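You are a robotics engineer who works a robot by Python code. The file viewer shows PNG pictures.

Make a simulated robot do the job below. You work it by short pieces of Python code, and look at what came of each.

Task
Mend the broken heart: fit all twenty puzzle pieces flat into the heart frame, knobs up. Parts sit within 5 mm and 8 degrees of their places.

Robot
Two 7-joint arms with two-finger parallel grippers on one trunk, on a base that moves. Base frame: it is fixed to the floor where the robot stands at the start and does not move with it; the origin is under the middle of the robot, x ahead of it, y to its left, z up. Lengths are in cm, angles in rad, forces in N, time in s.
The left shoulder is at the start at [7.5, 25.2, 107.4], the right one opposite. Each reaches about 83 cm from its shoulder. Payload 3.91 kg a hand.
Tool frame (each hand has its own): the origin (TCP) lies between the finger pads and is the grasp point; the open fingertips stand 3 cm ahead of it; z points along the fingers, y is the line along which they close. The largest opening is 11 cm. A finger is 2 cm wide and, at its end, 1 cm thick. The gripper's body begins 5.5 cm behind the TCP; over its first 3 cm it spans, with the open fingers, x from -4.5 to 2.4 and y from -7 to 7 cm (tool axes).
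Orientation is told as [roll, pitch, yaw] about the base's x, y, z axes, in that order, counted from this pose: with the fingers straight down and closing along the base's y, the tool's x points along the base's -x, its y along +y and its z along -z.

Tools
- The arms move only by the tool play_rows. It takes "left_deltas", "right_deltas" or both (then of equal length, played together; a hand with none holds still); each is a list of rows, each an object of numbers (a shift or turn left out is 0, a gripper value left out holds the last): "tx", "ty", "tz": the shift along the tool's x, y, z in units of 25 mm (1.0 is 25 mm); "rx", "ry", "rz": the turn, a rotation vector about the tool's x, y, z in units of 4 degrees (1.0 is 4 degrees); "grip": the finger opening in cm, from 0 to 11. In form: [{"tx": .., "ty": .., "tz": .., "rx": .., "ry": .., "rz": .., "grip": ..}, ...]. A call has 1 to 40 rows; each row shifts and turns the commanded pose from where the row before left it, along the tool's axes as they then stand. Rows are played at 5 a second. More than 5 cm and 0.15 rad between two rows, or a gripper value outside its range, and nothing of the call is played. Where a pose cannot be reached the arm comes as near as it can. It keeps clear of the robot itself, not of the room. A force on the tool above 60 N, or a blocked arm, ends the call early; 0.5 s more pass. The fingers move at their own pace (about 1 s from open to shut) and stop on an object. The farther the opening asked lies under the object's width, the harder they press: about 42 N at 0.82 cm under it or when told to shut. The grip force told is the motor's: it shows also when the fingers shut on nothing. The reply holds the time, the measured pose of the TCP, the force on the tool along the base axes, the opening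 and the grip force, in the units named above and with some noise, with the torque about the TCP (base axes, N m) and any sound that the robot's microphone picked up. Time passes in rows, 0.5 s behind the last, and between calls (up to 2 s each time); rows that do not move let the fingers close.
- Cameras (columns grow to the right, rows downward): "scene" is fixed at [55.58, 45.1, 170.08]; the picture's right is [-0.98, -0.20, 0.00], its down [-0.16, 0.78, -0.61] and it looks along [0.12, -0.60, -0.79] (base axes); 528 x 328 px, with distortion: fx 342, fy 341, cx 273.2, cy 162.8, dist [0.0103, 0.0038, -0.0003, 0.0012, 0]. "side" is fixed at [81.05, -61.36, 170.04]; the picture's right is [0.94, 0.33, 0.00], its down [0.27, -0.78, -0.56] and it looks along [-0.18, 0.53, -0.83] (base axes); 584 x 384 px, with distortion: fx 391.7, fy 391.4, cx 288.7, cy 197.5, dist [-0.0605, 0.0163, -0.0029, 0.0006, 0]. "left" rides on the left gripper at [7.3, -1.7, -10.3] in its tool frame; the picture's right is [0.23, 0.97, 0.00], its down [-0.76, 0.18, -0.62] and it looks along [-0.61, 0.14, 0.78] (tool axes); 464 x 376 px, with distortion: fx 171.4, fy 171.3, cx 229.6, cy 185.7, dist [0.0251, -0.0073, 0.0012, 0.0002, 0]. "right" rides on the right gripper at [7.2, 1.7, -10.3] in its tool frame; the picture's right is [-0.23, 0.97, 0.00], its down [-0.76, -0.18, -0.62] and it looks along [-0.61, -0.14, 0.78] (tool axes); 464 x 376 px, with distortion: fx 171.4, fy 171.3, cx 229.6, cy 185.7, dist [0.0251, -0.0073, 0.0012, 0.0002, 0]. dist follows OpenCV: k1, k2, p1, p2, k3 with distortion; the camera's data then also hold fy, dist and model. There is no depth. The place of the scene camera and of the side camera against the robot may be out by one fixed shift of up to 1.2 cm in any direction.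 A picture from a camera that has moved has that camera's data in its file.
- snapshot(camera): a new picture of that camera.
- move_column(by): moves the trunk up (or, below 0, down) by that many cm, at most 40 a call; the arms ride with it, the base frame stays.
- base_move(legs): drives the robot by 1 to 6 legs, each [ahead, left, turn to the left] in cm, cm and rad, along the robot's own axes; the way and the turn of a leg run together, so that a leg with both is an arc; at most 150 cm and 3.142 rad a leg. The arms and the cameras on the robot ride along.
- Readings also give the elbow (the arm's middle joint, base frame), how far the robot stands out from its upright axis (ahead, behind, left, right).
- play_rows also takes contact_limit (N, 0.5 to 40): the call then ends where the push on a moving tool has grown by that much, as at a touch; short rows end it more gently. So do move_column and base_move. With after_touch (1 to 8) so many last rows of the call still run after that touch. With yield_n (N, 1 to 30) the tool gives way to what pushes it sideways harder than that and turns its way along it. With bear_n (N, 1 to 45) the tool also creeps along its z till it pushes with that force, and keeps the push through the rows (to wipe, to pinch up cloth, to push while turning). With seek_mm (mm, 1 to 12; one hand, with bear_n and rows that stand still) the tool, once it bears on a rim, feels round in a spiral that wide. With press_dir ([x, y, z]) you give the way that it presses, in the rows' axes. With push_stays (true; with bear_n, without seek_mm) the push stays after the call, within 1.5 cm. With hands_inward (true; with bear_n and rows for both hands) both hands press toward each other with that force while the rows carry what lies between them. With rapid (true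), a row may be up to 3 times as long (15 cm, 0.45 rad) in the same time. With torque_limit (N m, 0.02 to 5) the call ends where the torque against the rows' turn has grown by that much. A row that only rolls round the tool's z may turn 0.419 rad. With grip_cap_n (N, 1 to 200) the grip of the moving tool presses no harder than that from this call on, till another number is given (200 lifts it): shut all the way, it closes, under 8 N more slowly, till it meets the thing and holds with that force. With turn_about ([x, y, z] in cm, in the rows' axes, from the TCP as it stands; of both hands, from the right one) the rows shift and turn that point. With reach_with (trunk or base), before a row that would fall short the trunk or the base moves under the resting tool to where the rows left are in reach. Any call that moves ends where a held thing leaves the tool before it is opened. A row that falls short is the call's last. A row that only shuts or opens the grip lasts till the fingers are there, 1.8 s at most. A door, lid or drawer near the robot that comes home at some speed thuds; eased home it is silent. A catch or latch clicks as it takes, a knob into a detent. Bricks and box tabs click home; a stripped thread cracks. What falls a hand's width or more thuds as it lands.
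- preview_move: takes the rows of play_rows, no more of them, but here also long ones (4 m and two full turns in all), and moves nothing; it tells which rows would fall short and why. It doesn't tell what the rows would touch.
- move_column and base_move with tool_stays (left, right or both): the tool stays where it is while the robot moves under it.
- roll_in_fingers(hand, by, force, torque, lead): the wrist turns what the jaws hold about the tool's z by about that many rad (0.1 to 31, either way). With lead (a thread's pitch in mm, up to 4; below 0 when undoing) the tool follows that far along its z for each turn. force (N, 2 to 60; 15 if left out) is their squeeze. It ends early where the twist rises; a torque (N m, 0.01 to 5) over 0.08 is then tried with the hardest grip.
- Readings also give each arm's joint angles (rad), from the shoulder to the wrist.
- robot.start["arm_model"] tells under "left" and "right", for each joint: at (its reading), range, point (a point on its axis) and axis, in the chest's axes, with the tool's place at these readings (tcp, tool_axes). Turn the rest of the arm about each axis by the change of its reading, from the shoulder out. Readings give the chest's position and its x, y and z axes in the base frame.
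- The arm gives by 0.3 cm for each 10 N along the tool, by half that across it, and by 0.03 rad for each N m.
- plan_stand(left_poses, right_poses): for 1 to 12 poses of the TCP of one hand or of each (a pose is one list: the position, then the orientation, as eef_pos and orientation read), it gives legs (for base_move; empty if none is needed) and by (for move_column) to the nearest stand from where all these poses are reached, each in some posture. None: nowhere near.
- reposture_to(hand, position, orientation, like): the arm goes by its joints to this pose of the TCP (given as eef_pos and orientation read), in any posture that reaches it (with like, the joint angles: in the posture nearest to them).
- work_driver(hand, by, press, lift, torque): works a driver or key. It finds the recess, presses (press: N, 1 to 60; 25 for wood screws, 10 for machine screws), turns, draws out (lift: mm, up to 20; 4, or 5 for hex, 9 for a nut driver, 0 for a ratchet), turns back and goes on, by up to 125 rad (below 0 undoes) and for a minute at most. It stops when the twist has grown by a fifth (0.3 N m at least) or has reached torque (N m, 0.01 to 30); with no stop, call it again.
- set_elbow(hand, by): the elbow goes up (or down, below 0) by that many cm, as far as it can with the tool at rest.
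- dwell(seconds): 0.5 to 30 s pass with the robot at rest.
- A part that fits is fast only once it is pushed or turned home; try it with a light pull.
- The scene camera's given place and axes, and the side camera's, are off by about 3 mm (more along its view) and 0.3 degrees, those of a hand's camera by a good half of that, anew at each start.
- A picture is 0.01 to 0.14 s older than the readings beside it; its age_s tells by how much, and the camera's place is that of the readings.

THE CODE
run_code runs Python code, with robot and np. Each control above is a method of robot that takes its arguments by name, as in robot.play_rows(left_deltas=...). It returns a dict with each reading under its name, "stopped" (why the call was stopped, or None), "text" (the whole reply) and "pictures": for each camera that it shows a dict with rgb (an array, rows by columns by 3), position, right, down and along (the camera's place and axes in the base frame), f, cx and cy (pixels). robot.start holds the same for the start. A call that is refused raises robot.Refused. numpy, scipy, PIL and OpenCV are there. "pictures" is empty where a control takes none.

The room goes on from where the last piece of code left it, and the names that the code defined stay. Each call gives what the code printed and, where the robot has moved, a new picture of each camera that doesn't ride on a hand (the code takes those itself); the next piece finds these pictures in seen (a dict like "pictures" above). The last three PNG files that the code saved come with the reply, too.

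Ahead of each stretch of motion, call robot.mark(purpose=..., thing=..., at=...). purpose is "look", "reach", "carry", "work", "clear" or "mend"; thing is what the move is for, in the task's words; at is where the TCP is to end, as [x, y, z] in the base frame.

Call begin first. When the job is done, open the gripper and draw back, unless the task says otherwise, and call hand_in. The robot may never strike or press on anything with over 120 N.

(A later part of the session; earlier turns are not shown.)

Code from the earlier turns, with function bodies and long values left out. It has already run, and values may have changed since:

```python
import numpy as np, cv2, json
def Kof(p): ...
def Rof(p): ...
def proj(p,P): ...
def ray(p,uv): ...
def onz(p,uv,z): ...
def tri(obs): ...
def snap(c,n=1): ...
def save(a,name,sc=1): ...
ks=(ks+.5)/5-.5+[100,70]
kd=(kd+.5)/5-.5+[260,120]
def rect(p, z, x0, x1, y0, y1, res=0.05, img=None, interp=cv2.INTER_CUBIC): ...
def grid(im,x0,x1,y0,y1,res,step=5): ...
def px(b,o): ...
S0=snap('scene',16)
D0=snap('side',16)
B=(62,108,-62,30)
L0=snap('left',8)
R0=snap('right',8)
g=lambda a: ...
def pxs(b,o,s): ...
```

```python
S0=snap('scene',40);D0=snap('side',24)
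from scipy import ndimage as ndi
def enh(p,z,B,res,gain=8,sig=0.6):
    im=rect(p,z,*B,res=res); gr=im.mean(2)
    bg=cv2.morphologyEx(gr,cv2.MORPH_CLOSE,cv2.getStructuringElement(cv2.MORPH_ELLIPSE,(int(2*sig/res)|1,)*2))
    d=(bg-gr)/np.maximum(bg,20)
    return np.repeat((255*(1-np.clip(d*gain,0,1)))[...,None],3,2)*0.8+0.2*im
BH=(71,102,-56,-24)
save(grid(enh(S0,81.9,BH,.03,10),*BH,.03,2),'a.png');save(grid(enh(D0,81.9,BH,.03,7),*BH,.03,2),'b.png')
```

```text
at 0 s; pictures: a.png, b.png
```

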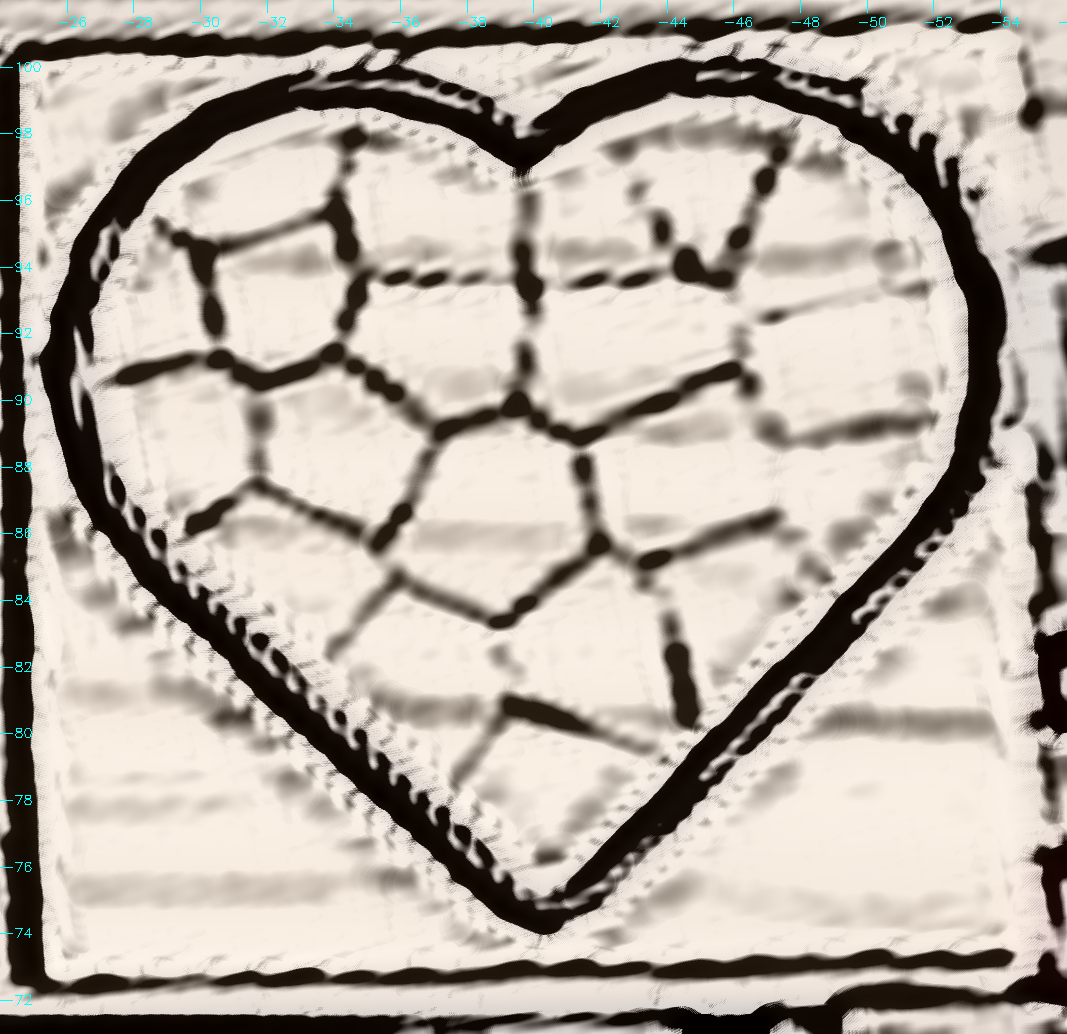

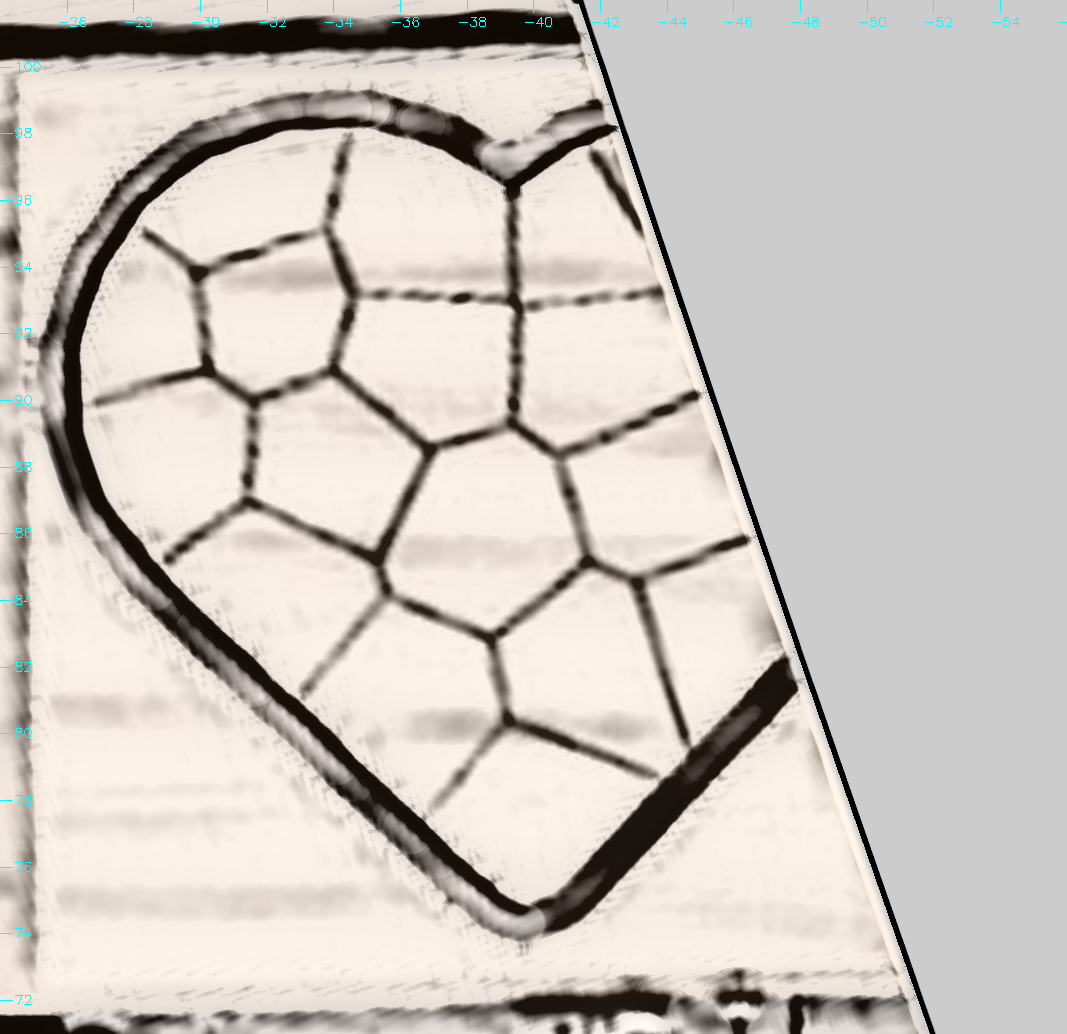

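```python
Vpx=dict(v1=(203,250),v2=(335,210),v3=(357,277),v4=(337,352),v5=(262,381),v6=(215,355),v7=(527,283),v8=(520,403),v9=(440,430),v10=(573,440),v11=(258,485),v12=(385,542),v13=(398,578),v14=(502,622),v15=(598,545),v16=(648,563),v17=(518,705),v18=(698,272),v19=(728,280),v20=(742,322),v21=(742,370),v22=(775,440),v23=(778,515),
b1=(140,205),b2=(357,105),b3=(522,172),b4=(600,120),b5=(795,112),b6=(962,281),b7=(960,415),b8=(850,595),b9=(700,750),b10=(685,762),b11=(432,805),b12=(300,688),b13=(165,550),b14=(90,385),tip=(540,895),
a1=(100,290),a2=(230,130),a3=(450,125),a4=(700,98),a5=(905,175),a6=(968,345),a7=(920,510),a8=(110,475))
V0={k:np.array([102-v[1]*.03,-24-v[0]*.03]) for k,v in Vpx.items()}
cells={1:'b14 a1 b1 v1 v6',2:'b1 a2 b2 v2 v1',3:'v1 v2 v3 v4 v5 v6',4:'b2 a3 b3 v7 v3 v2',5:'v3 v7 v8 v9 v4',6:'b3 b4 v18 v7',7:'b4 a4 b5 v19 v18',8:'b5 a5 b6 v20 v19',9:'v7 v18 v19 v20 v21 v10 v8',10:'v20 b6 a6 b7 v22 v21',11:'v10 v21 v22 v23 v16 v15',12:'v22 b7 a7 b8 v23',13:'v16 v23 b8 b9',14:'v14 v15 v16 b9 b10 v17',15:'v17 b10 tip b11',16:'v13 v14 v17 b11 b12',17:'v11 v12 v13 b12 b13',18:'b14 v6 v5 v11 b13 a8',19:'v5 v4 v9 v12 v11',20:'v9 v8 v10 v15 v14 v13 v12'}
cells={k:v.split() for k,v in cells.items()}
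def area_c(P):
    P=np.asarray(P);x,y=P[:,0],P[:,1];x2,y2=np.roll(x,-1),np.roll(y,-1);c=x*y2-x2*y;A=c.sum()/2
    return abs(A),np.array([((x+x2)*c).sum(),((y+y2)*c).sum()])/(6*A)
KN0=np.array([tri([(S0,a),(D0,b)])[0] for a,b in zip(ks,kd)])
BP=(68,103,-24,25);RES=.04
imD=rect(D0,81.2,*BP,res=RES);imS=rect(S0,81.2,*BP,res=RES)
def seg(im):
    r,g_,b=[im[...,i]+1 for i in range(3)]
    red=(g_/r<0.52)|(b/g_>0.80)
    return red
mD=seg(imD);mS=seg(imS)
def tint(im,m):
    o=np.clip(im,0,255).astype(np.uint8).copy()
    cs,_=cv2.findContours(m.astype(np.uint8),cv2.RETR_EXTERNAL,cv2.CHAIN_APPROX_NONE); cv2.drawContours(o,cs,-1,(0,255,0),1); return o
save(tint(imD,mD),'a.png');save(tint(imS,mS),'b.png')
for k,c in cells.items(): A,cc=area_c([V0[n] for n in c]); print(k,round(A,1),cc.round(1))
```

```text
1 13.5 [ 92.9 -28.6]
2 16.3 [ 96.6 -31.8]
3 17.1 [ 93.1 -32.4]
4 24.3 [ 95.9 -36.9]
5 19.9 [ 91.7 -37.2]
6 16.2 [ 95.5 -41.8]
7 17.8 [ 96.9 -45.1]
8 25.8 [ 95.1 -49. ]
9 25.6 [ 91.6 -42.7]
10 24.6 [ 91.1 -49.8]
11 24.2 [ 87.8 -44.4]
12 17.5 [ 87.3 -49.7]
13 22.5 [ 83.6 -46.2]
14 23.9 [ 82.3 -42.1]
15 22.1 [ 78.2 -40.5]
16 25.6 [ 81.5 -36.6]
17 22.5 [ 84.7 -32.6]
18 20.8 [ 88.8 -29.4]
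19 20.2 [ 88.7 -34.2]
20 27.9 [ 86.6 -38.8]
at 0 s; pictures: a.png, b.png
```

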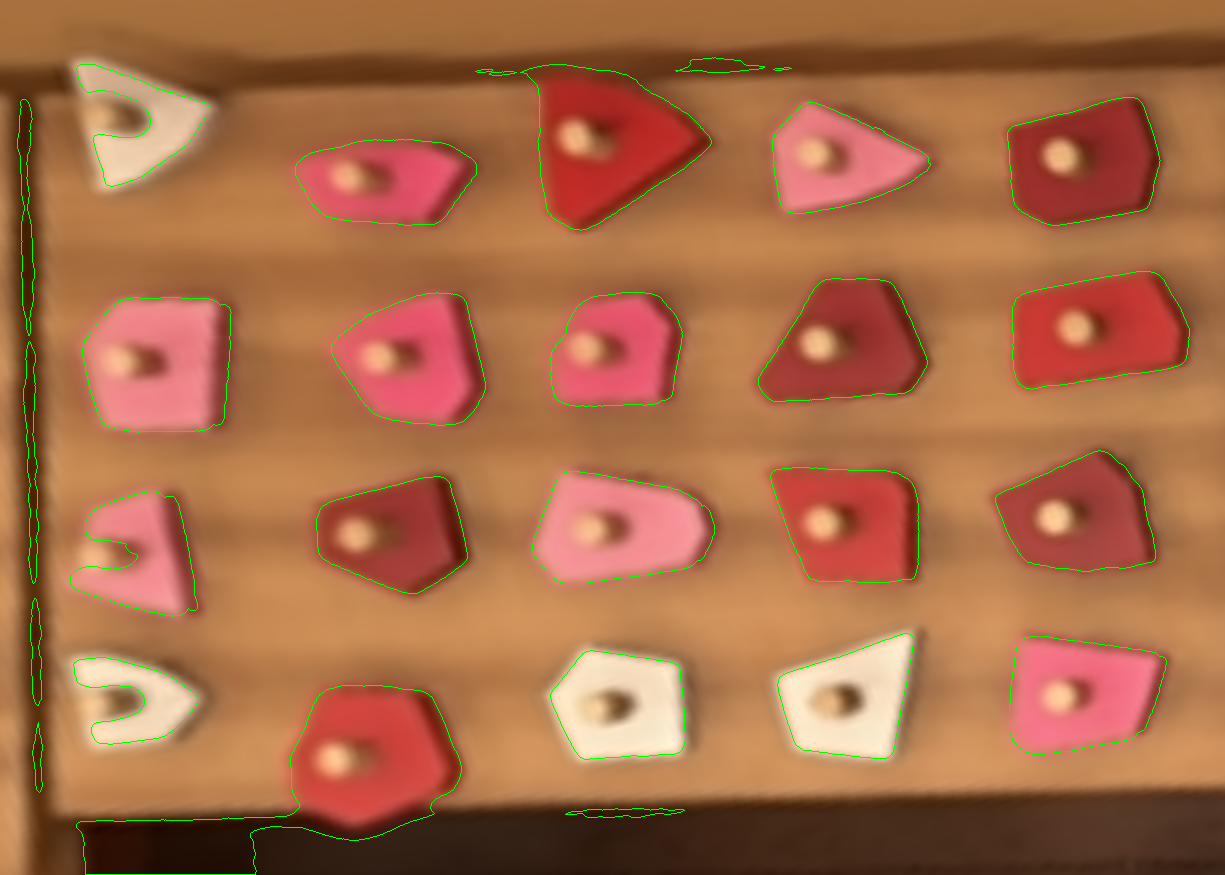

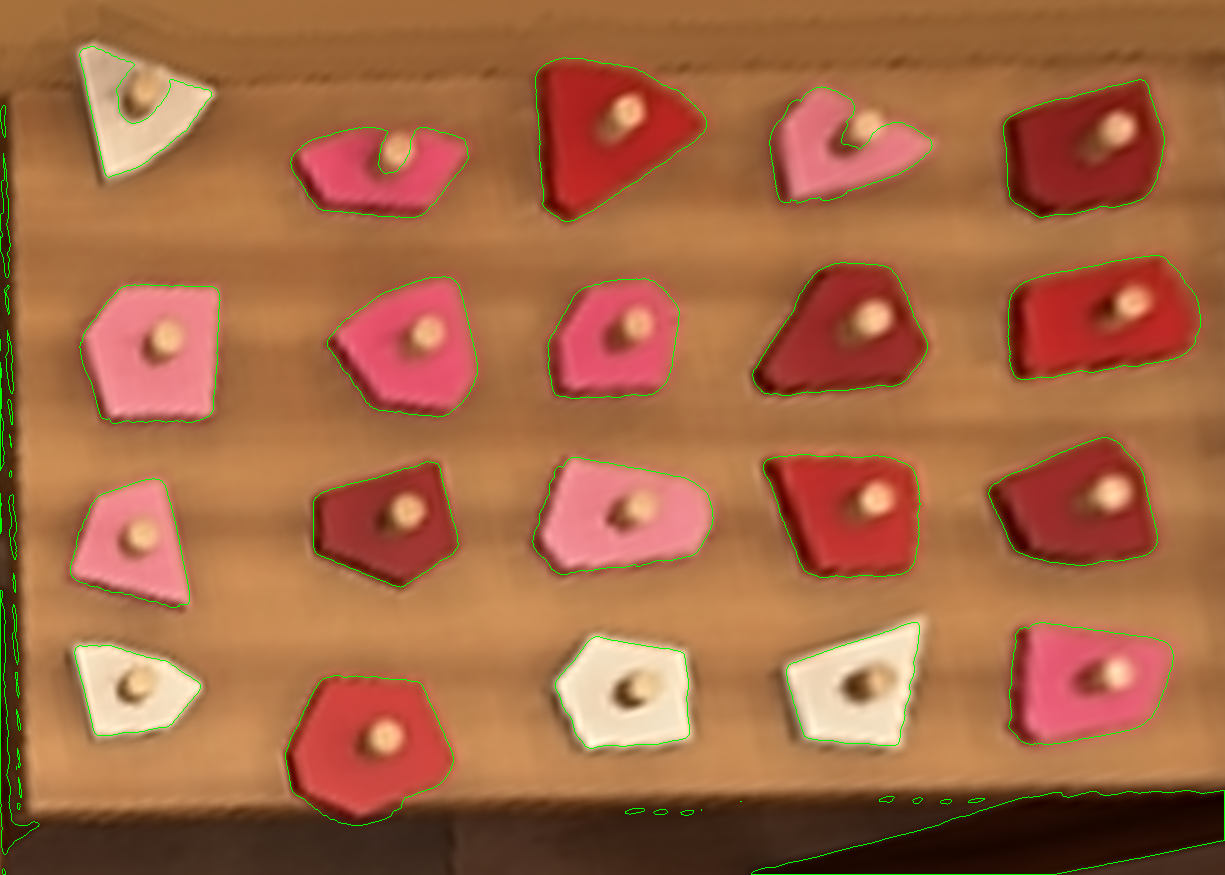

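```python
from scipy.optimize import linear_sum_assignment
def rot2(a): return np.array([[np.cos(a),-np.sin(a)],[np.sin(a),np.cos(a)]])
def pieces_from(m,im):
    m=m&(im[...,0]>110)
    m=cv2.morphologyEx(m.astype(np.uint8),cv2.MORPH_OPEN,np.ones((7,7),np.uint8))
    n,lab=cv2.connectedComponents(m); out=[]
    for K in KN0:
        r,c=int((BP[1]-K[0])/RES),int((BP[3]-K[1])/RES)
        w=lab[max(r-35,0):r+35,c-35:c+35]; l=np.bincount(w[w>0]).argmax()
        rr,cc=np.nonzero(lab==l); P=np.c_[BP[1]-rr*RES,BP[3]-cc*RES].astype(np.float32)
        P=P[np.linalg.norm(P-K[:2],axis=1)<4.3]
        out.append(cv2.convexHull(P)[:,0].astype(float))
    return out
PS=pieces_from(mS,imS);PD=pieces_from(mD,imD)
angs=np.radians(np.arange(-180,180,1.))
def radial(P,n=360):
    A,c=area_c(P);Q=P-c;Q2=np.roll(Q,-1,0)
    d=np.c_[np.cos(angs),np.sin(angs)];e=Q2-Q
    den=d[:,None,0]*e[None,:,1]-d[:,None,1]*e[None,:,0]
    t=(Q[:,0]*e[:,1]-Q[:,1]*e[:,0])[None]/den
    s=(Q[None,:,0]*d[:,None,1]-Q[None,:,1]*d[:,None,0])/den
    t=np.where((s>=-1e-9)&(s<=1+1e-9)&(t>0),t,0); return t.max(1)
RC={k:radial(np.array([V0[n] for n in c])) for k,c in cells.items()}
C=np.zeros((20,20));TH=np.zeros((20,20));ALL={}
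for i in range(20):
    rp=(radial(PS[i])+radial(PD[i]))/2
    for k in cells:
        e=np.array([np.sqrt(np.mean((np.roll(rp,s)+0.1-RC[k])**2)) for s in range(360)])
        s=e.argmin();C[i,k-1]=e[s];TH[i,k-1]=(s+180)%360-180;ALL[i,k]=e
ri,ci=linear_sum_assignment(C)
match={}
for i,j in zip(ri,ci):
    o=np.argsort(C[i]); e=ALL[i,j+1]; s=e.argmin(); e2=np.array([e[q] if abs((q-s+180)%360-180)>30 else 9 for q in range(360)])
    match[i]=(j+1,TH[i,j])
    print(i,KN0[i][:2].round(1),'area %.1f %.1f'%(area_c(PS[i])[0],area_c(PD[i])[0]),'-> cell',j+1,area_c([V0[n] for n in cells[j+1]])[1].round(1),'A %.1f'%area_c([V0[n] for n in cells[j+1]])[0],'turn',TH[i,j],'err %.2f'%C[i,j],'| other turn %.2f'%e2.min(),'next',[(int(q+1),round(float(C[i,q]),2)) for q in o[:3]])
im=np.clip(rect(S0,81.9,*BH,res=.03),0,255).astype(np.uint8)
for i,(k,th) in match.items():
    cc=area_c([V0[n] for n in cells[k]])[1];P=(PS[i]-area_c(PS[i])[1])@rot2(np.radians(th)).T+cc
    pp=np.c_[(BH[3]-P[:,1])/.03,(BH[1]-P[:,0])/.03].astype(np.int32);cv2.polylines(im,[pp],True,(0,0,255),1)
    cv2.putText(im,'p%d c%d'%(i,k),(int((BH[3]-cc[1])/.03)-35,int((BH[1]-cc[0])/.03)),0,.6,(0,0,0),2)
save(im,'a.png')
```

```text
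code8:21: RuntimeWarning: divide by zero encountered in divide
  t=(Q[:,0]*e[:,1]-Q[:,1]*e[:,0])[None]/den
code8:22: RuntimeWarning: divide by zero encountered in divide
  s=(Q[None,:,0]*d[:,None,1]-Q[None,:,1]*d[:,None,0])/den
0 [ 96.7 -18.3] area 24.7 23.5 -> cell 11 [ 87.8 -44.4] A 24.2 turn 8.0 err 0.16 | other turn 0.24 next [(11, 0.16), (20, 0.24), (16, 0.24)]
1 [ 89.9 -18.8] area 28.8 26.6 -> cell 10 [ 91.1 -49.8] A 24.6 turn -180.0 err 0.29 | other turn 0.35 next [(10, 0.29), (9, 0.34), (11, 0.43)]
2 [ 82.5 -18.1] area 23.2 22.2 -> cell 4 [ 95.9 -36.9] A 24.3 turn 156.0 err 0.06 | other turn 0.36 next [(4, 0.06), (15, 0.29), (11, 0.3)]
3 [ 75.4 -18.2] area 25.9 24.1 -> cell 17 [ 84.7 -32.6] A 22.5 turn 144.0 err 0.28 | other turn 0.49 next [(9, 0.22), (11, 0.24), (17, 0.28)]
4 [96.8 -8.5] area 20.0 18.9 -> cell 12 [ 87.3 -49.7] A 17.5 turn 37.0 err 0.28 | other turn 0.55 next [(5, 0.23), (14, 0.26), (15, 0.27)]
5 [89.3 -8.7] area 25.4 23.7 -> cell 14 [ 82.3 -42.1] A 23.9 turn 103.0 err 0.17 | other turn 0.50 next [(14, 0.17), (8, 0.27), (20, 0.3)]
6 [82.3 -9. ] area 24.6 23.3 -> cell 15 [ 78.2 -40.5] A 22.1 turn -133.0 err 0.25 | other turn 0.41 next [(4, 0.22), (16, 0.24), (15, 0.25)]
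7 [75.2 -9.1] area 19.0 19.4 -> cell 13 [ 83.6 -46.2] A 22.5 turn -153.0 err 0.12 | other turn 0.52 next [(13, 0.12), (18, 0.26), (15, 0.27)]
8 [97.4  0.9] area 29.2 31.6 -> cell 8 [ 95.1 -49. ] A 25.8 turn -24.0 err 0.38 | other turn 0.42 next [(8, 0.38), (20, 0.4), (16, 0.49)]
9 [89.1  0.4] area 21.0 20.3 -> cell 3 [ 93.1 -32.4] A 17.1 turn -164.0 err 0.34 | other turn 0.39 next [(18, 0.23), (17, 0.24), (15, 0.27)]
10 [82.1  0.2] area 25.8 25.2 -> cell 9 [ 91.6 -42.7] A 25.6 turn 14.0 err 0.13 | other turn 0.43 next [(9, 0.13), (10, 0.28), (11, 0.35)]
11 [75.   0.1] area 19.4 19.3 -> cell 19 [ 88.7 -34.2] A 20.2 turn -29.0 err 0.08 | other turn 0.23 next [(19, 0.08), (18, 0.26), (5, 0.27)]
12 [95.9  9.8] area 20.3 19.9 -> cell 2 [ 96.6 -31.8] A 16.3 turn 22.0 err 0.37 | other turn 0.45 next [(10, 0.28), (9, 0.35), (2, 0.37)]
13 [88.8  8.6] area 24.4 24.5 -> cell 18 [ 88.8 -29.4] A 20.8 turn 90.0 err 0.33 | other turn 0.39 next [(16, 0.2), (20, 0.22), (4, 0.26)]
14 [81.8  9.4] area 19.6 19.0 -> cell 5 [ 91.7 -37.2] A 19.9 turn -16.0 err 0.10 | other turn 0.39 next [(5, 0.1), (18, 0.23), (19, 0.25)]
15 [73.  10.2] area 29.1 31.0 -> cell 20 [ 86.6 -38.8] A 27.9 turn -139.0 err 0.22 | other turn 0.32 next [(20, 0.22), (16, 0.42), (8, 0.49)]
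16 [98.3 19.6] area 16.0 15.7 -> cell 7 [ 96.9 -45.1] A 17.8 turn 144.0 err 0.07 | other turn 0.21 next [(7, 0.07), (12, 0.17), (6, 0.24)]
17 [88.7 18.7] area 27.0 28.3 -> cell 16 [ 81.5 -36.6] A 25.6 turn -129.0 err 0.23 | other turn 0.31 next [(16, 0.23), (20, 0.23), (4, 0.41)]
18 [81.  19.8] area 17.6 19.1 -> cell 6 [ 95.5 -41.8] A 16.2 turn 19.0 err 0.28 | other turn 0.40 next [(18, 0.17), (13, 0.26), (3, 0.28)]
19 [75.2 19.8] area 13.0 12.4 -> cell 1 [ 92.9 -28.6] A 13.5 turn 91.0 err 0.08 | other turn 0.39 next [(1, 0.08), (6, 0.32), (3, 0.35)]
at 0 s; pictures: a.png
```

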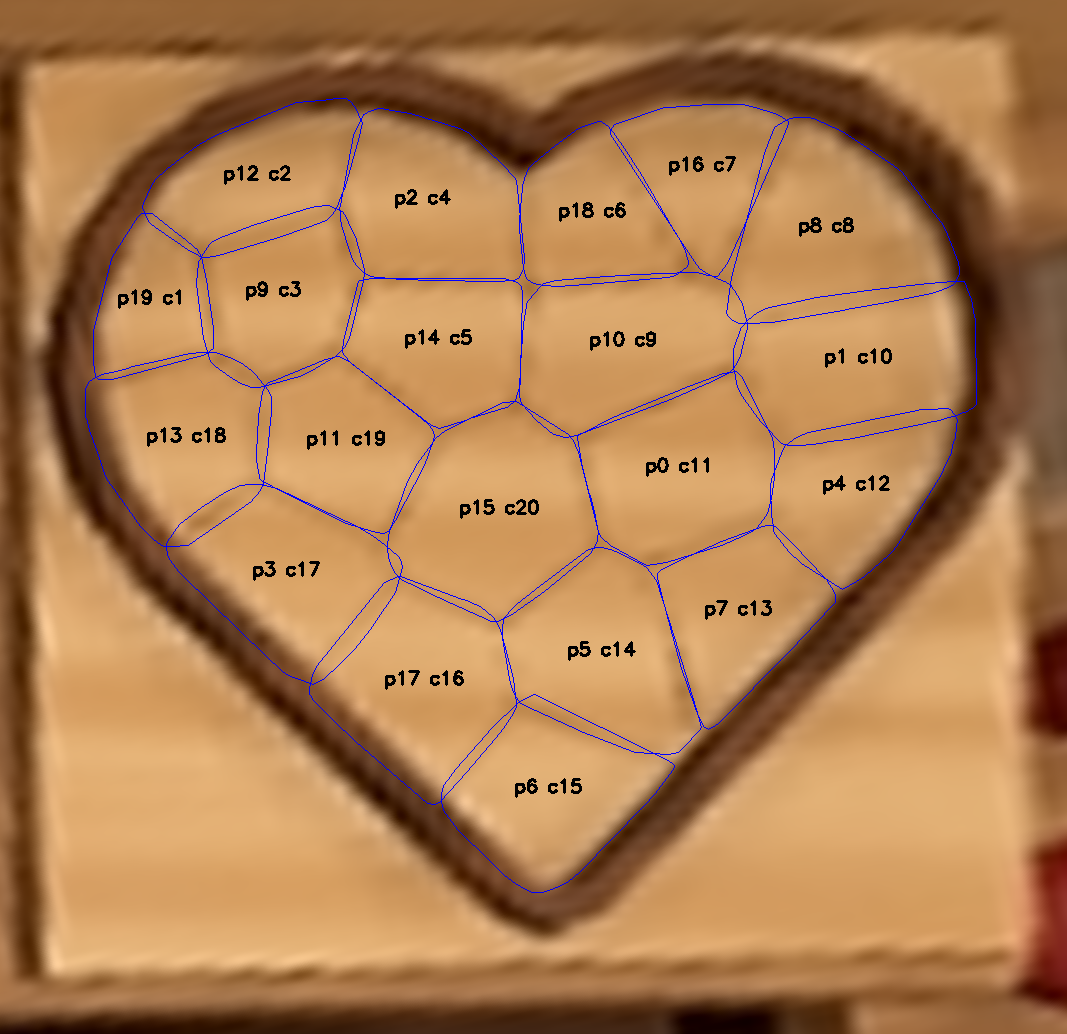

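```python
import warnings; warnings.filterwarnings('ignore')
from scipy.spatial.transform import Rotation as Ro
from scipy.optimize import least_squares
for i in range(20):
    rp=(radial(PS[i])+radial(PD[i]))/2; res=[]
    for k in cells:
        e=np.array([np.std(np.roll(rp,s)-RC[k]) for s in range(360)]); s=e.argmin()
        res.append((round(float(e[s]),3),k,int((s+180)%360-180),round(float(np.mean(rp-RC[k])),2)))
        if k==match[i][0]: e2=min(e[q] for q in range(360) if abs((q-s+180)%360-180)>30)
    res.sort(); print(i,match[i],res[:2],'other turn %.2f'%e2)
AM=robot.start['arm_model']['left']
R0tool=np.diag([-1.,1,-1])
def Rrpy(o): return Ro.from_euler('xyz',o).as_matrix()@R0tool
def rpyR(R): return Ro.from_matrix(R@R0tool).as_euler('xyz')
def fk(q):
    R=np.eye(3);t=np.zeros(3);pts=[];axs=[]
    for j in range(7):
        p=R@np.array(AM['point'][j])+t;a=R@np.array(AM['axis'][j]);a/=np.linalg.norm(a);pts.append(p);axs.append(a)
        Rj=Ro.from_rotvec(a*(q[j]-AM['at'][j])).as_matrix();R=Rj@R;t=Rj@(t-p)+p
    return R@np.array(AM['tcp'])+t,R@np.array(AM['tool_axes']).T,np.array(pts),np.array(axs)
CH0=np.array(robot.start['chest position']);CA0=np.array(robot.start['chest axes']).T
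def Rz(a): return Ro.from_euler('z',a).as_matrix()
def Rgrasp(yaw,lean):  # degrees; lean>0: the hand's body leans to its camera side (to the robot at yaw 0)
    return Rz(np.radians(yaw))@Ro.from_euler('y',-np.radians(lean)).as_matrix()@R0tool
print(Rgrasp(0,20).round(2))
LO,HI=np.array(AM['range']).T
def ik(P,R,stand,q0,ez=108):
    Rb=Rz(stand[2]);c=Rb@CH0+[stand[0],stand[1],0];A=Rb@CA0
    def f(q):
        p,r,pts,_=fk(q)
        return np.r_[A@p+c-P,20*Ro.from_matrix(A@r@R.T).as_rotvec(),0.02*((A@pts[3]+c)[2]-ez),0.01*(q-q0)]
    s=least_squares(f,np.clip(q0,LO+.03,HI-.03),bounds=(LO+.02,HI-.02))
    return s.x,np.linalg.norm(s.fun[:6]),A@fk(s.x)[2][3]+c
for st in [(28.3,-36.1,np.radians(-20))]:
    for P,y,l in [((97.5,19.6,85),0,20),((88.7,18.7,85),45,0),((75.2,19.8,85),-45,0),((73,10,85),60,0),((75.4,-18.2,85),-120,0),((75.4,-18.2,92),-120,0),((82.5,-18.2,85),-156,0),((90,-18.8,85),90,0),((91,-50,86),-90,0),((95,-49,86),-24,12),((96.5,-45,86),0,10),((78,-40.5,86),-70,0)]:
        q,e,el=ik(np.array(P),Rgrasp(y,l),st,np.array([1.8,.8,-1.3,1.6,1.6,-1.5,np.clip(np.radians(y+30),-2.8,2.8)]))
        print(P,y,l,q.round(2),round(e,2),el.round(0))
poses=[list(P)+list(rpyR(Rgrasp(y,l))) for P,y,l in [((97.5,19.6,85),0,20),((88.7,18.7,85),45,0),((75.4,-18.2,85),-120,0),((91,-50,86),-90,0),((95,-49,86),-24,12),((96.5,-45,86),0,10)]]
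print(robot.plan_stand(left_poses=[[float(x) for x in p] for p in poses])['text'])
```

```text
0 (np.int64(11), np.float64(8.0)) [(0.119, 11, 8, 0.01), (0.199, 19, 140, 0.23)] other turn 0.21
1 (np.int64(10), np.float64(-180.0)) [(0.092, 10, -180, 0.18), (0.27, 2, -169, 0.69)] other turn 0.21
2 (np.int64(4), np.float64(156.0)) [(0.058, 4, 156, -0.09), (0.189, 1, -97, 0.62)] other turn 0.36
3 (np.int64(17), np.float64(144.0)) [(0.134, 17, 144, 0.14), (0.196, 11, -161, 0.04)] other turn 0.42
4 (np.int64(12), np.float64(37.0)) [(0.163, 12, 37, 0.12), (0.2, 14, -47, -0.27)] other turn 0.50
5 (np.int64(14), np.float64(103.0)) [(0.093, 14, 103, 0.04), (0.189, 12, -175, 0.44)] other turn 0.48
6 (np.int64(15), np.float64(-133.0)) [(0.123, 15, -133, 0.12), (0.197, 3, -91, 0.42)] other turn 0.35
7 (np.int64(13), np.float64(-153.0)) [(0.077, 13, -153, -0.2), (0.105, 6, -76, 0.2)] other turn 0.51
8 (np.int64(8), np.float64(-24.0)) [(0.131, 8, -24, 0.25), (0.15, 7, -92, 0.74)] other turn 0.23
9 (np.int64(3), np.float64(-164.0)) [(0.066, 3, -164, 0.23), (0.208, 18, -160, -0.01)] other turn 0.21
10 (np.int64(9), np.float64(14.0)) [(0.09, 9, 14, -0.01), (0.229, 10, -171, 0.07)] other turn 0.42
11 (np.int64(19), np.float64(-29.0)) [(0.064, 19, -29, -0.05), (0.154, 20, -123, -0.5)] other turn 0.23
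12 (np.int64(2), np.float64(22.0)) [(0.117, 2, 22, 0.25), (0.227, 10, 9, -0.27)] other turn 0.28
13 (np.int64(18), np.float64(90.0)) [(0.065, 18, 90, 0.22), (0.189, 3, 86, 0.46)] other turn 0.22
14 (np.int64(5), np.float64(-16.0)) [(0.071, 5, -16, -0.03), (0.189, 4, 162, -0.3)] other turn 0.38
15 (np.int64(20), np.float64(-139.0)) [(0.064, 20, -139, 0.11), (0.186, 19, -44, 0.56)] other turn 0.25
16 (np.int64(7), np.float64(144.0)) [(0.069, 7, 144, -0.13), (0.168, 8, -149, -0.61)] other turn 0.21
17 (np.int64(16), np.float64(-129.0)) [(0.083, 16, -129, 0.12), (0.175, 3, -167, 0.64)] other turn 0.22
18 (np.int64(6), np.float64(19.0)) [(0.105, 6, 19, 0.16), (0.157, 18, -164, -0.16)] other turn 0.31
19 (np.int64(1), np.float64(91.0)) [(0.066, 1, 91, -0.06), (0.196, 4, -17, -0.78)] other turn 0.39
[[-0.94  0.    0.34]
 [ 0.    1.    0.  ]
 [-0.34  0.   -0.94]]
(97.5, 19.6, 85) 0 20 [ 2.45  1.47 -2.12  1.05  1.75 -1.05 -0.1 ] 0.0 [ 61.  14. 108.]
(88.7, 18.7, 85) 45 0 [ 1.44  1.58 -1.    1.22  1.62 -1.46  0.77] 0.0 [ 58.  15. 107.]
(75.2, 19.8, 85) -45 0 [ 2.05  2.   -1.64  1.7   1.58 -1.44 -0.73] 0.0 [ 45.  18. 108.]
(73, 10, 85) 60 0 [ 2.06  2.03 -1.64  2.05  1.54 -1.44  1.43] 0.0 [ 44.  18. 108.]
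(75.4, -18.2, 85) -120 0 [ 2.23  1.31 -1.82  2.3   1.5  -1.45 -0.76] 0.0 [ 65.  11. 108.]
(75.4, -18.2, 92) -120 0 [ 2.14  1.32 -1.46  2.3   1.66 -1.66 -0.76] 0.0 [ 65.  11. 108.]
(82.5, -18.2, 85) -156 0 [ 2.2   1.22 -1.77  2.04  1.54 -1.44 -1.56] 0.0 [ 68.   9. 108.]
(90, -18.8, 85) 90 0 [ 2.18  1.08 -1.75  1.73  1.58 -1.44  2.56] 0.0 [ 71.   5. 108.]
(91, -50, 86) -90 0 [ 2.15  0.2  -1.72  1.04  1.67 -1.46 -0.39] 0.0 [ 77. -23. 108.]
(95, -49, 86) -24 12 [ 2.15  0.28 -1.73  1.12  1.51 -1.3   0.8 ] 0.0 [ 77. -20. 108.]
(96.5, -45, 86) 0 10 [ 2.15  0.32 -1.72  1.11  1.5  -1.38  1.15] 0.0 [ 77. -19. 108.]
(78, -40.5, 86) -70 0 [ 2.15  0.59 -1.68  1.89  1.57 -1.47  0.42] 0.0 [ 77. -10. 108.]
legs: [[37.5, -37.5, 0.0], [0.0, 0.0, -0.262]]
by: -20.0
at 0 s; pictures: scene, side
```

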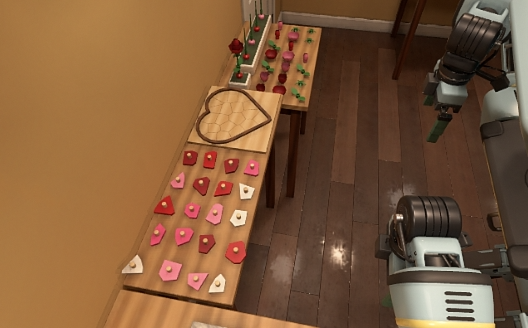

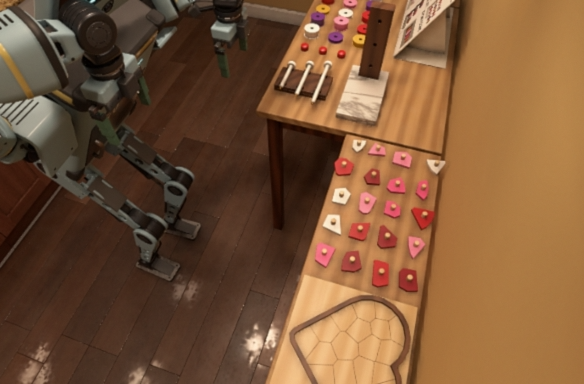

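```python
match={i:(int(k),float(t)) for i,(k,t) in match.items()}
robot.mark(purpose='reach',thing='puzzle pieces and heart frame (drive to the table)',at=[72,-33,106.3])
r=robot.base_move(legs=[[34.8,-30.4,-0.349]])
print(r['text'])
L1=snap('left',4); save(L1['rgb'],'a.png',3); print({k:v for k,v in L1.items() if k!='rgb'})
```

```text
time_s: 3.4
left_eef_pos: [72.04, -32.09, 106.22]
left_orientation: [-0.002, -0.001, -0.338]
left_contact_force: [-0.1, 0.1, 0.2]
left_moment: [-0.04, -0.02, 0.02]
left_grip_width: 10.99
left_grasp_force: 0.0
left_joint angles: [2.44, 0.764, -1.351, 2.089, 2.004, -1.826, 1.408]
left_elbow: [74.45, -2.69, 115.81]
right_eef_pos: [53.49, -62.58, 114.62]
right_orientation: [0.0, -0.003, -0.34]
right_contact_force: [0.6, -0.9, 0.2]
right_moment: [-0.01, -0.01, -0.01]
right_grip_width: 11.01
right_grasp_force: 0.0
right_joint angles: [0.209, 2.44, 1.082, 2.108, -0.62, 1.527, -1.997]
right_elbow: [30.98, -83.87, 132.49]
trunk travel left (down, up): [-33.8, 17.6]
robot x, y, heading: [28.69, -35.55, -0.345]
stands out: [44.0, 30.9, 53.1, 52.1]
chest position: [34.37, -37.45, 108.69]
chest axes: [[0.8044, -0.2836, -0.522], [0.3323, 0.9432, -0.0005], [0.4925, -0.1731, 0.853]]
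{'position': array([ 64.52, -31.21, 116.55]), 'right': array([ 0.108 ,  0.9942, -0.0016]), 'down': array([ 0.7783, -0.0835,  0.6224]), 'along': array([ 0.6186, -0.0684, -0.7826]), 'f': 171.4, 'cx': 229.6, 'cy': 185.7, 'fy': 171.3, 'dist': array([ 0.0251, -0.0073,  0.0012,  0.0002,  0.    ]), 'model': 'radial', 'age_s': 0.044}
at 3 s; pictures: scene, side, a.png
```

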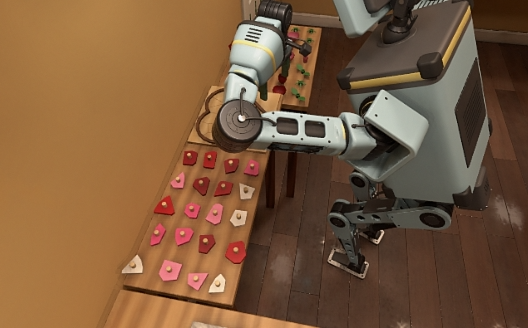

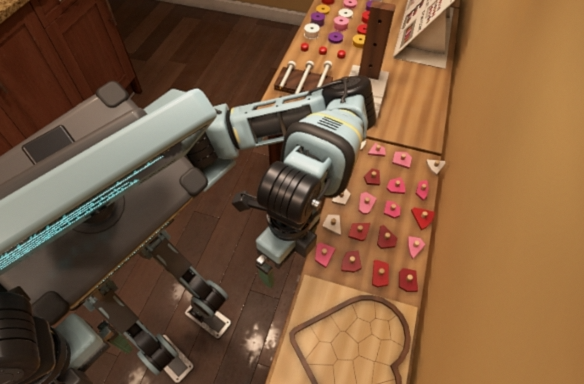

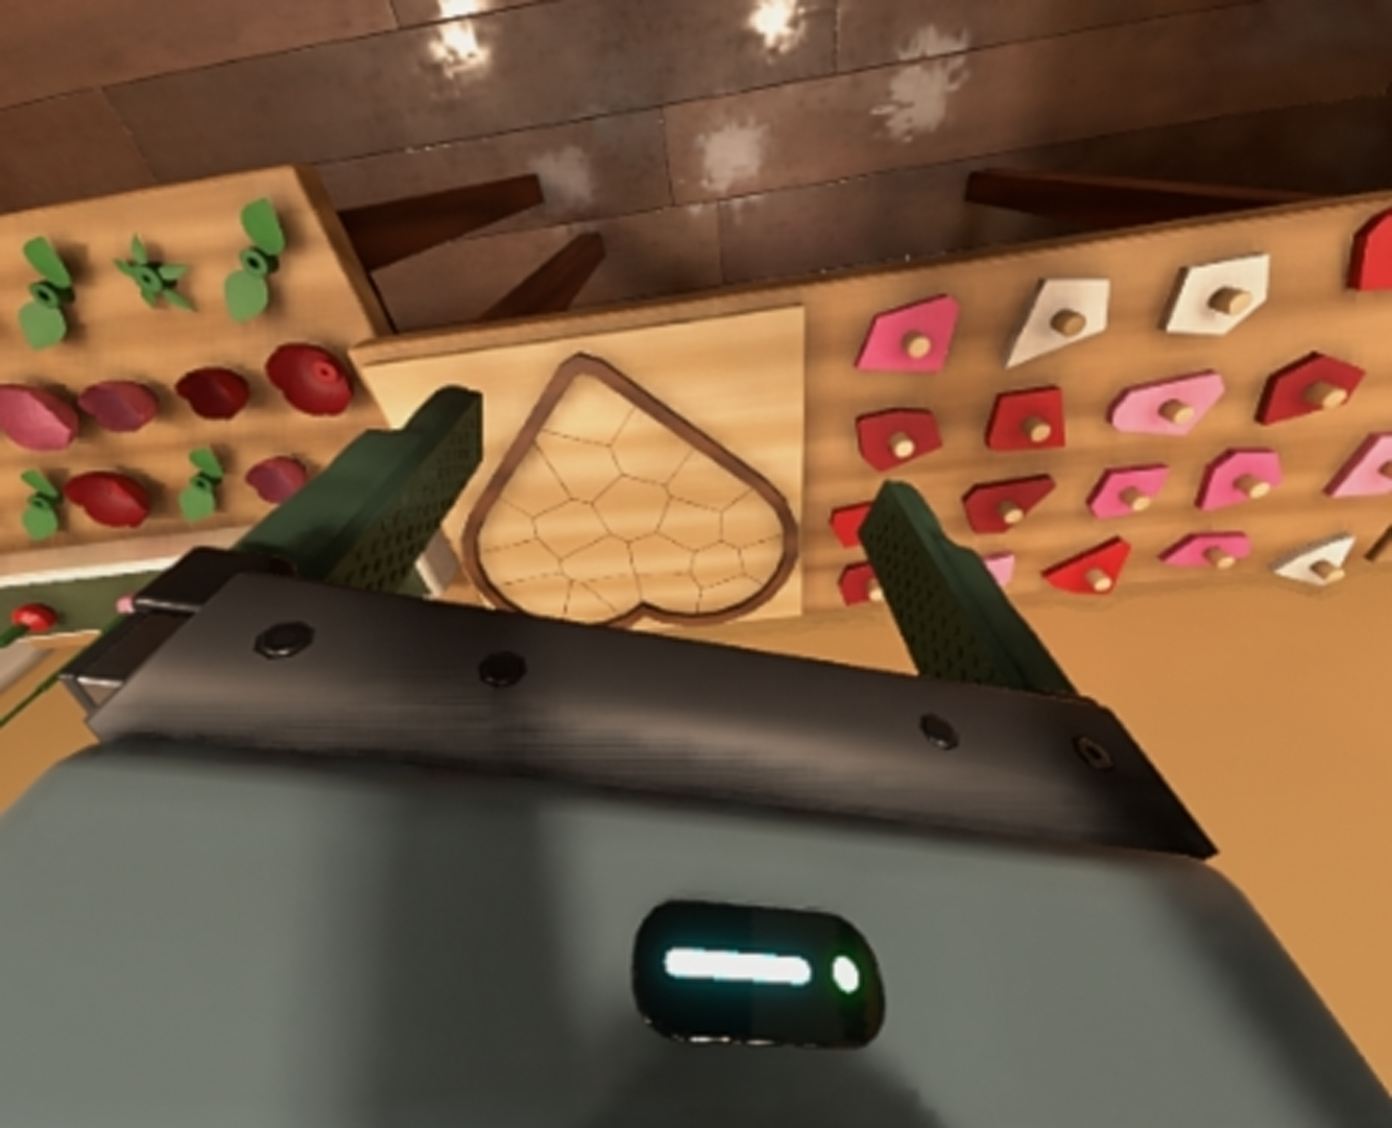

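```python
ps=[robot.snapshot(camera='left')['pictures']['left'] for i in range(10)]
print(np.array([np.r_[p['position'],p['right'],p['along'],p['age_s']] for p in ps]))
print(np.std([p['rgb'].astype(float) for p in ps],0).mean())
S1=snap('scene',6);D1=snap('side',6)
T=np.array(r['left_eef_pos']);Rt=Rrpy(r['left_orientation'])
def draw_tool(p,T,Rt,crop,sc):
    im=cv2.resize(np.clip(g(p['rgb'][crop[0]:crop[1],crop[2]:crop[3]]),0,255).astype(np.uint8),None,fx=sc,fy=sc,interpolation=cv2.INTER_CUBIC)
    for n,q in dict(tcp=(0,0,0),cam=(7.3,-1.7,-10.3),f1=(0,5.5,3),f2=(0,-5.5,3),w=(0,0,-19),x12=(12,0,-12),a=(-4.5,7,-5.5),b=(-4.5,-7,-5.5),c=(2.4,-7,-5.5)).items():
        u=(proj(p,T+Rt@np.array(q,float))-[crop[2],crop[0]]+.5)*sc-.5; cv2.circle(im,tuple(int(v) for v in u),3,(0,255,0),-1); cv2.putText(im,n,(int(u[0])+4,int(u[1])),0,.5,(0,255,255),1)
    return im
save(draw_tool(D1,T,Rt,(70,300,200,400),5),'a.png');save(draw_tool(S1,T,Rt,(0,160,190,350),6),'b.png')
```

```text
[[ 6.4520e+01 -3.1210e+01  1.1655e+02  1.0800e-01  9.9420e-01 -1.6000e-03
   6.1860e-01 -6.8400e-02 -7.8260e-01  4.4000e-02]
 [ 6.4520e+01 -3.1210e+01  1.1655e+02  1.0800e-01  9.9420e-01 -1.6000e-03
   6.1860e-01 -6.8400e-02 -7.8260e-01  4.4000e-02]
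 [ 6.4520e+01 -3.1210e+01  1.1655e+02  1.0800e-01  9.9420e-01 -1.6000e-03
   6.1860e-01 -6.8400e-02 -7.8260e-01  4.4000e-02]
 [ 6.4520e+01 -3.1210e+01  1.1655e+02  1.0800e-01  9.9420e-01 -1.6000e-03
   6.1860e-01 -6.8400e-02 -7.8260e-01  4.4000e-02]
 [ 6.4520e+01 -3.1210e+01  1.1655e+02  1.0800e-01  9.9420e-01 -1.6000e-03
   6.1860e-01 -6.8400e-02 -7.8260e-01  4.4000e-02]
 [ 6.4520e+01 -3.1210e+01  1.1655e+02  1.0800e-01  9.9420e-01 -1.6000e-03
   6.1860e-01 -6.8400e-02 -7.8260e-01  4.4000e-02]
 [ 6.4520e+01 -3.1210e+01  1.1655e+02  1.0800e-01  9.9420e-01 -1.6000e-03
   6.1860e-01 -6.8400e-02 -7.8260e-01  4.4000e-02]
 [ 6.4520e+01 -3.1210e+01  1.1655e+02  1.0800e-01  9.9420e-01 -1.6000e-03
   6.1860e-01 -6.8400e-02 -7.8260e-01  4.4000e-02]
 [ 6.4520e+01 -3.1210e+01  1.1655e+02  1.0800e-01  9.9420e-01 -1.6000e-03
   6.1860e-01 -6.8400e-02 -7.8260e-01  4.4000e-02]
 [ 6.4520e+01 -3.1210e+01  1.1655e+02  1.0800e-01  9.9420e-01 -1.6000e-03
   6.1860e-01 -6.8400e-02 -7.8260e-01  4.4000e-02]]
5.562398122077324
at 3 s; pictures: a.png, b.png
```

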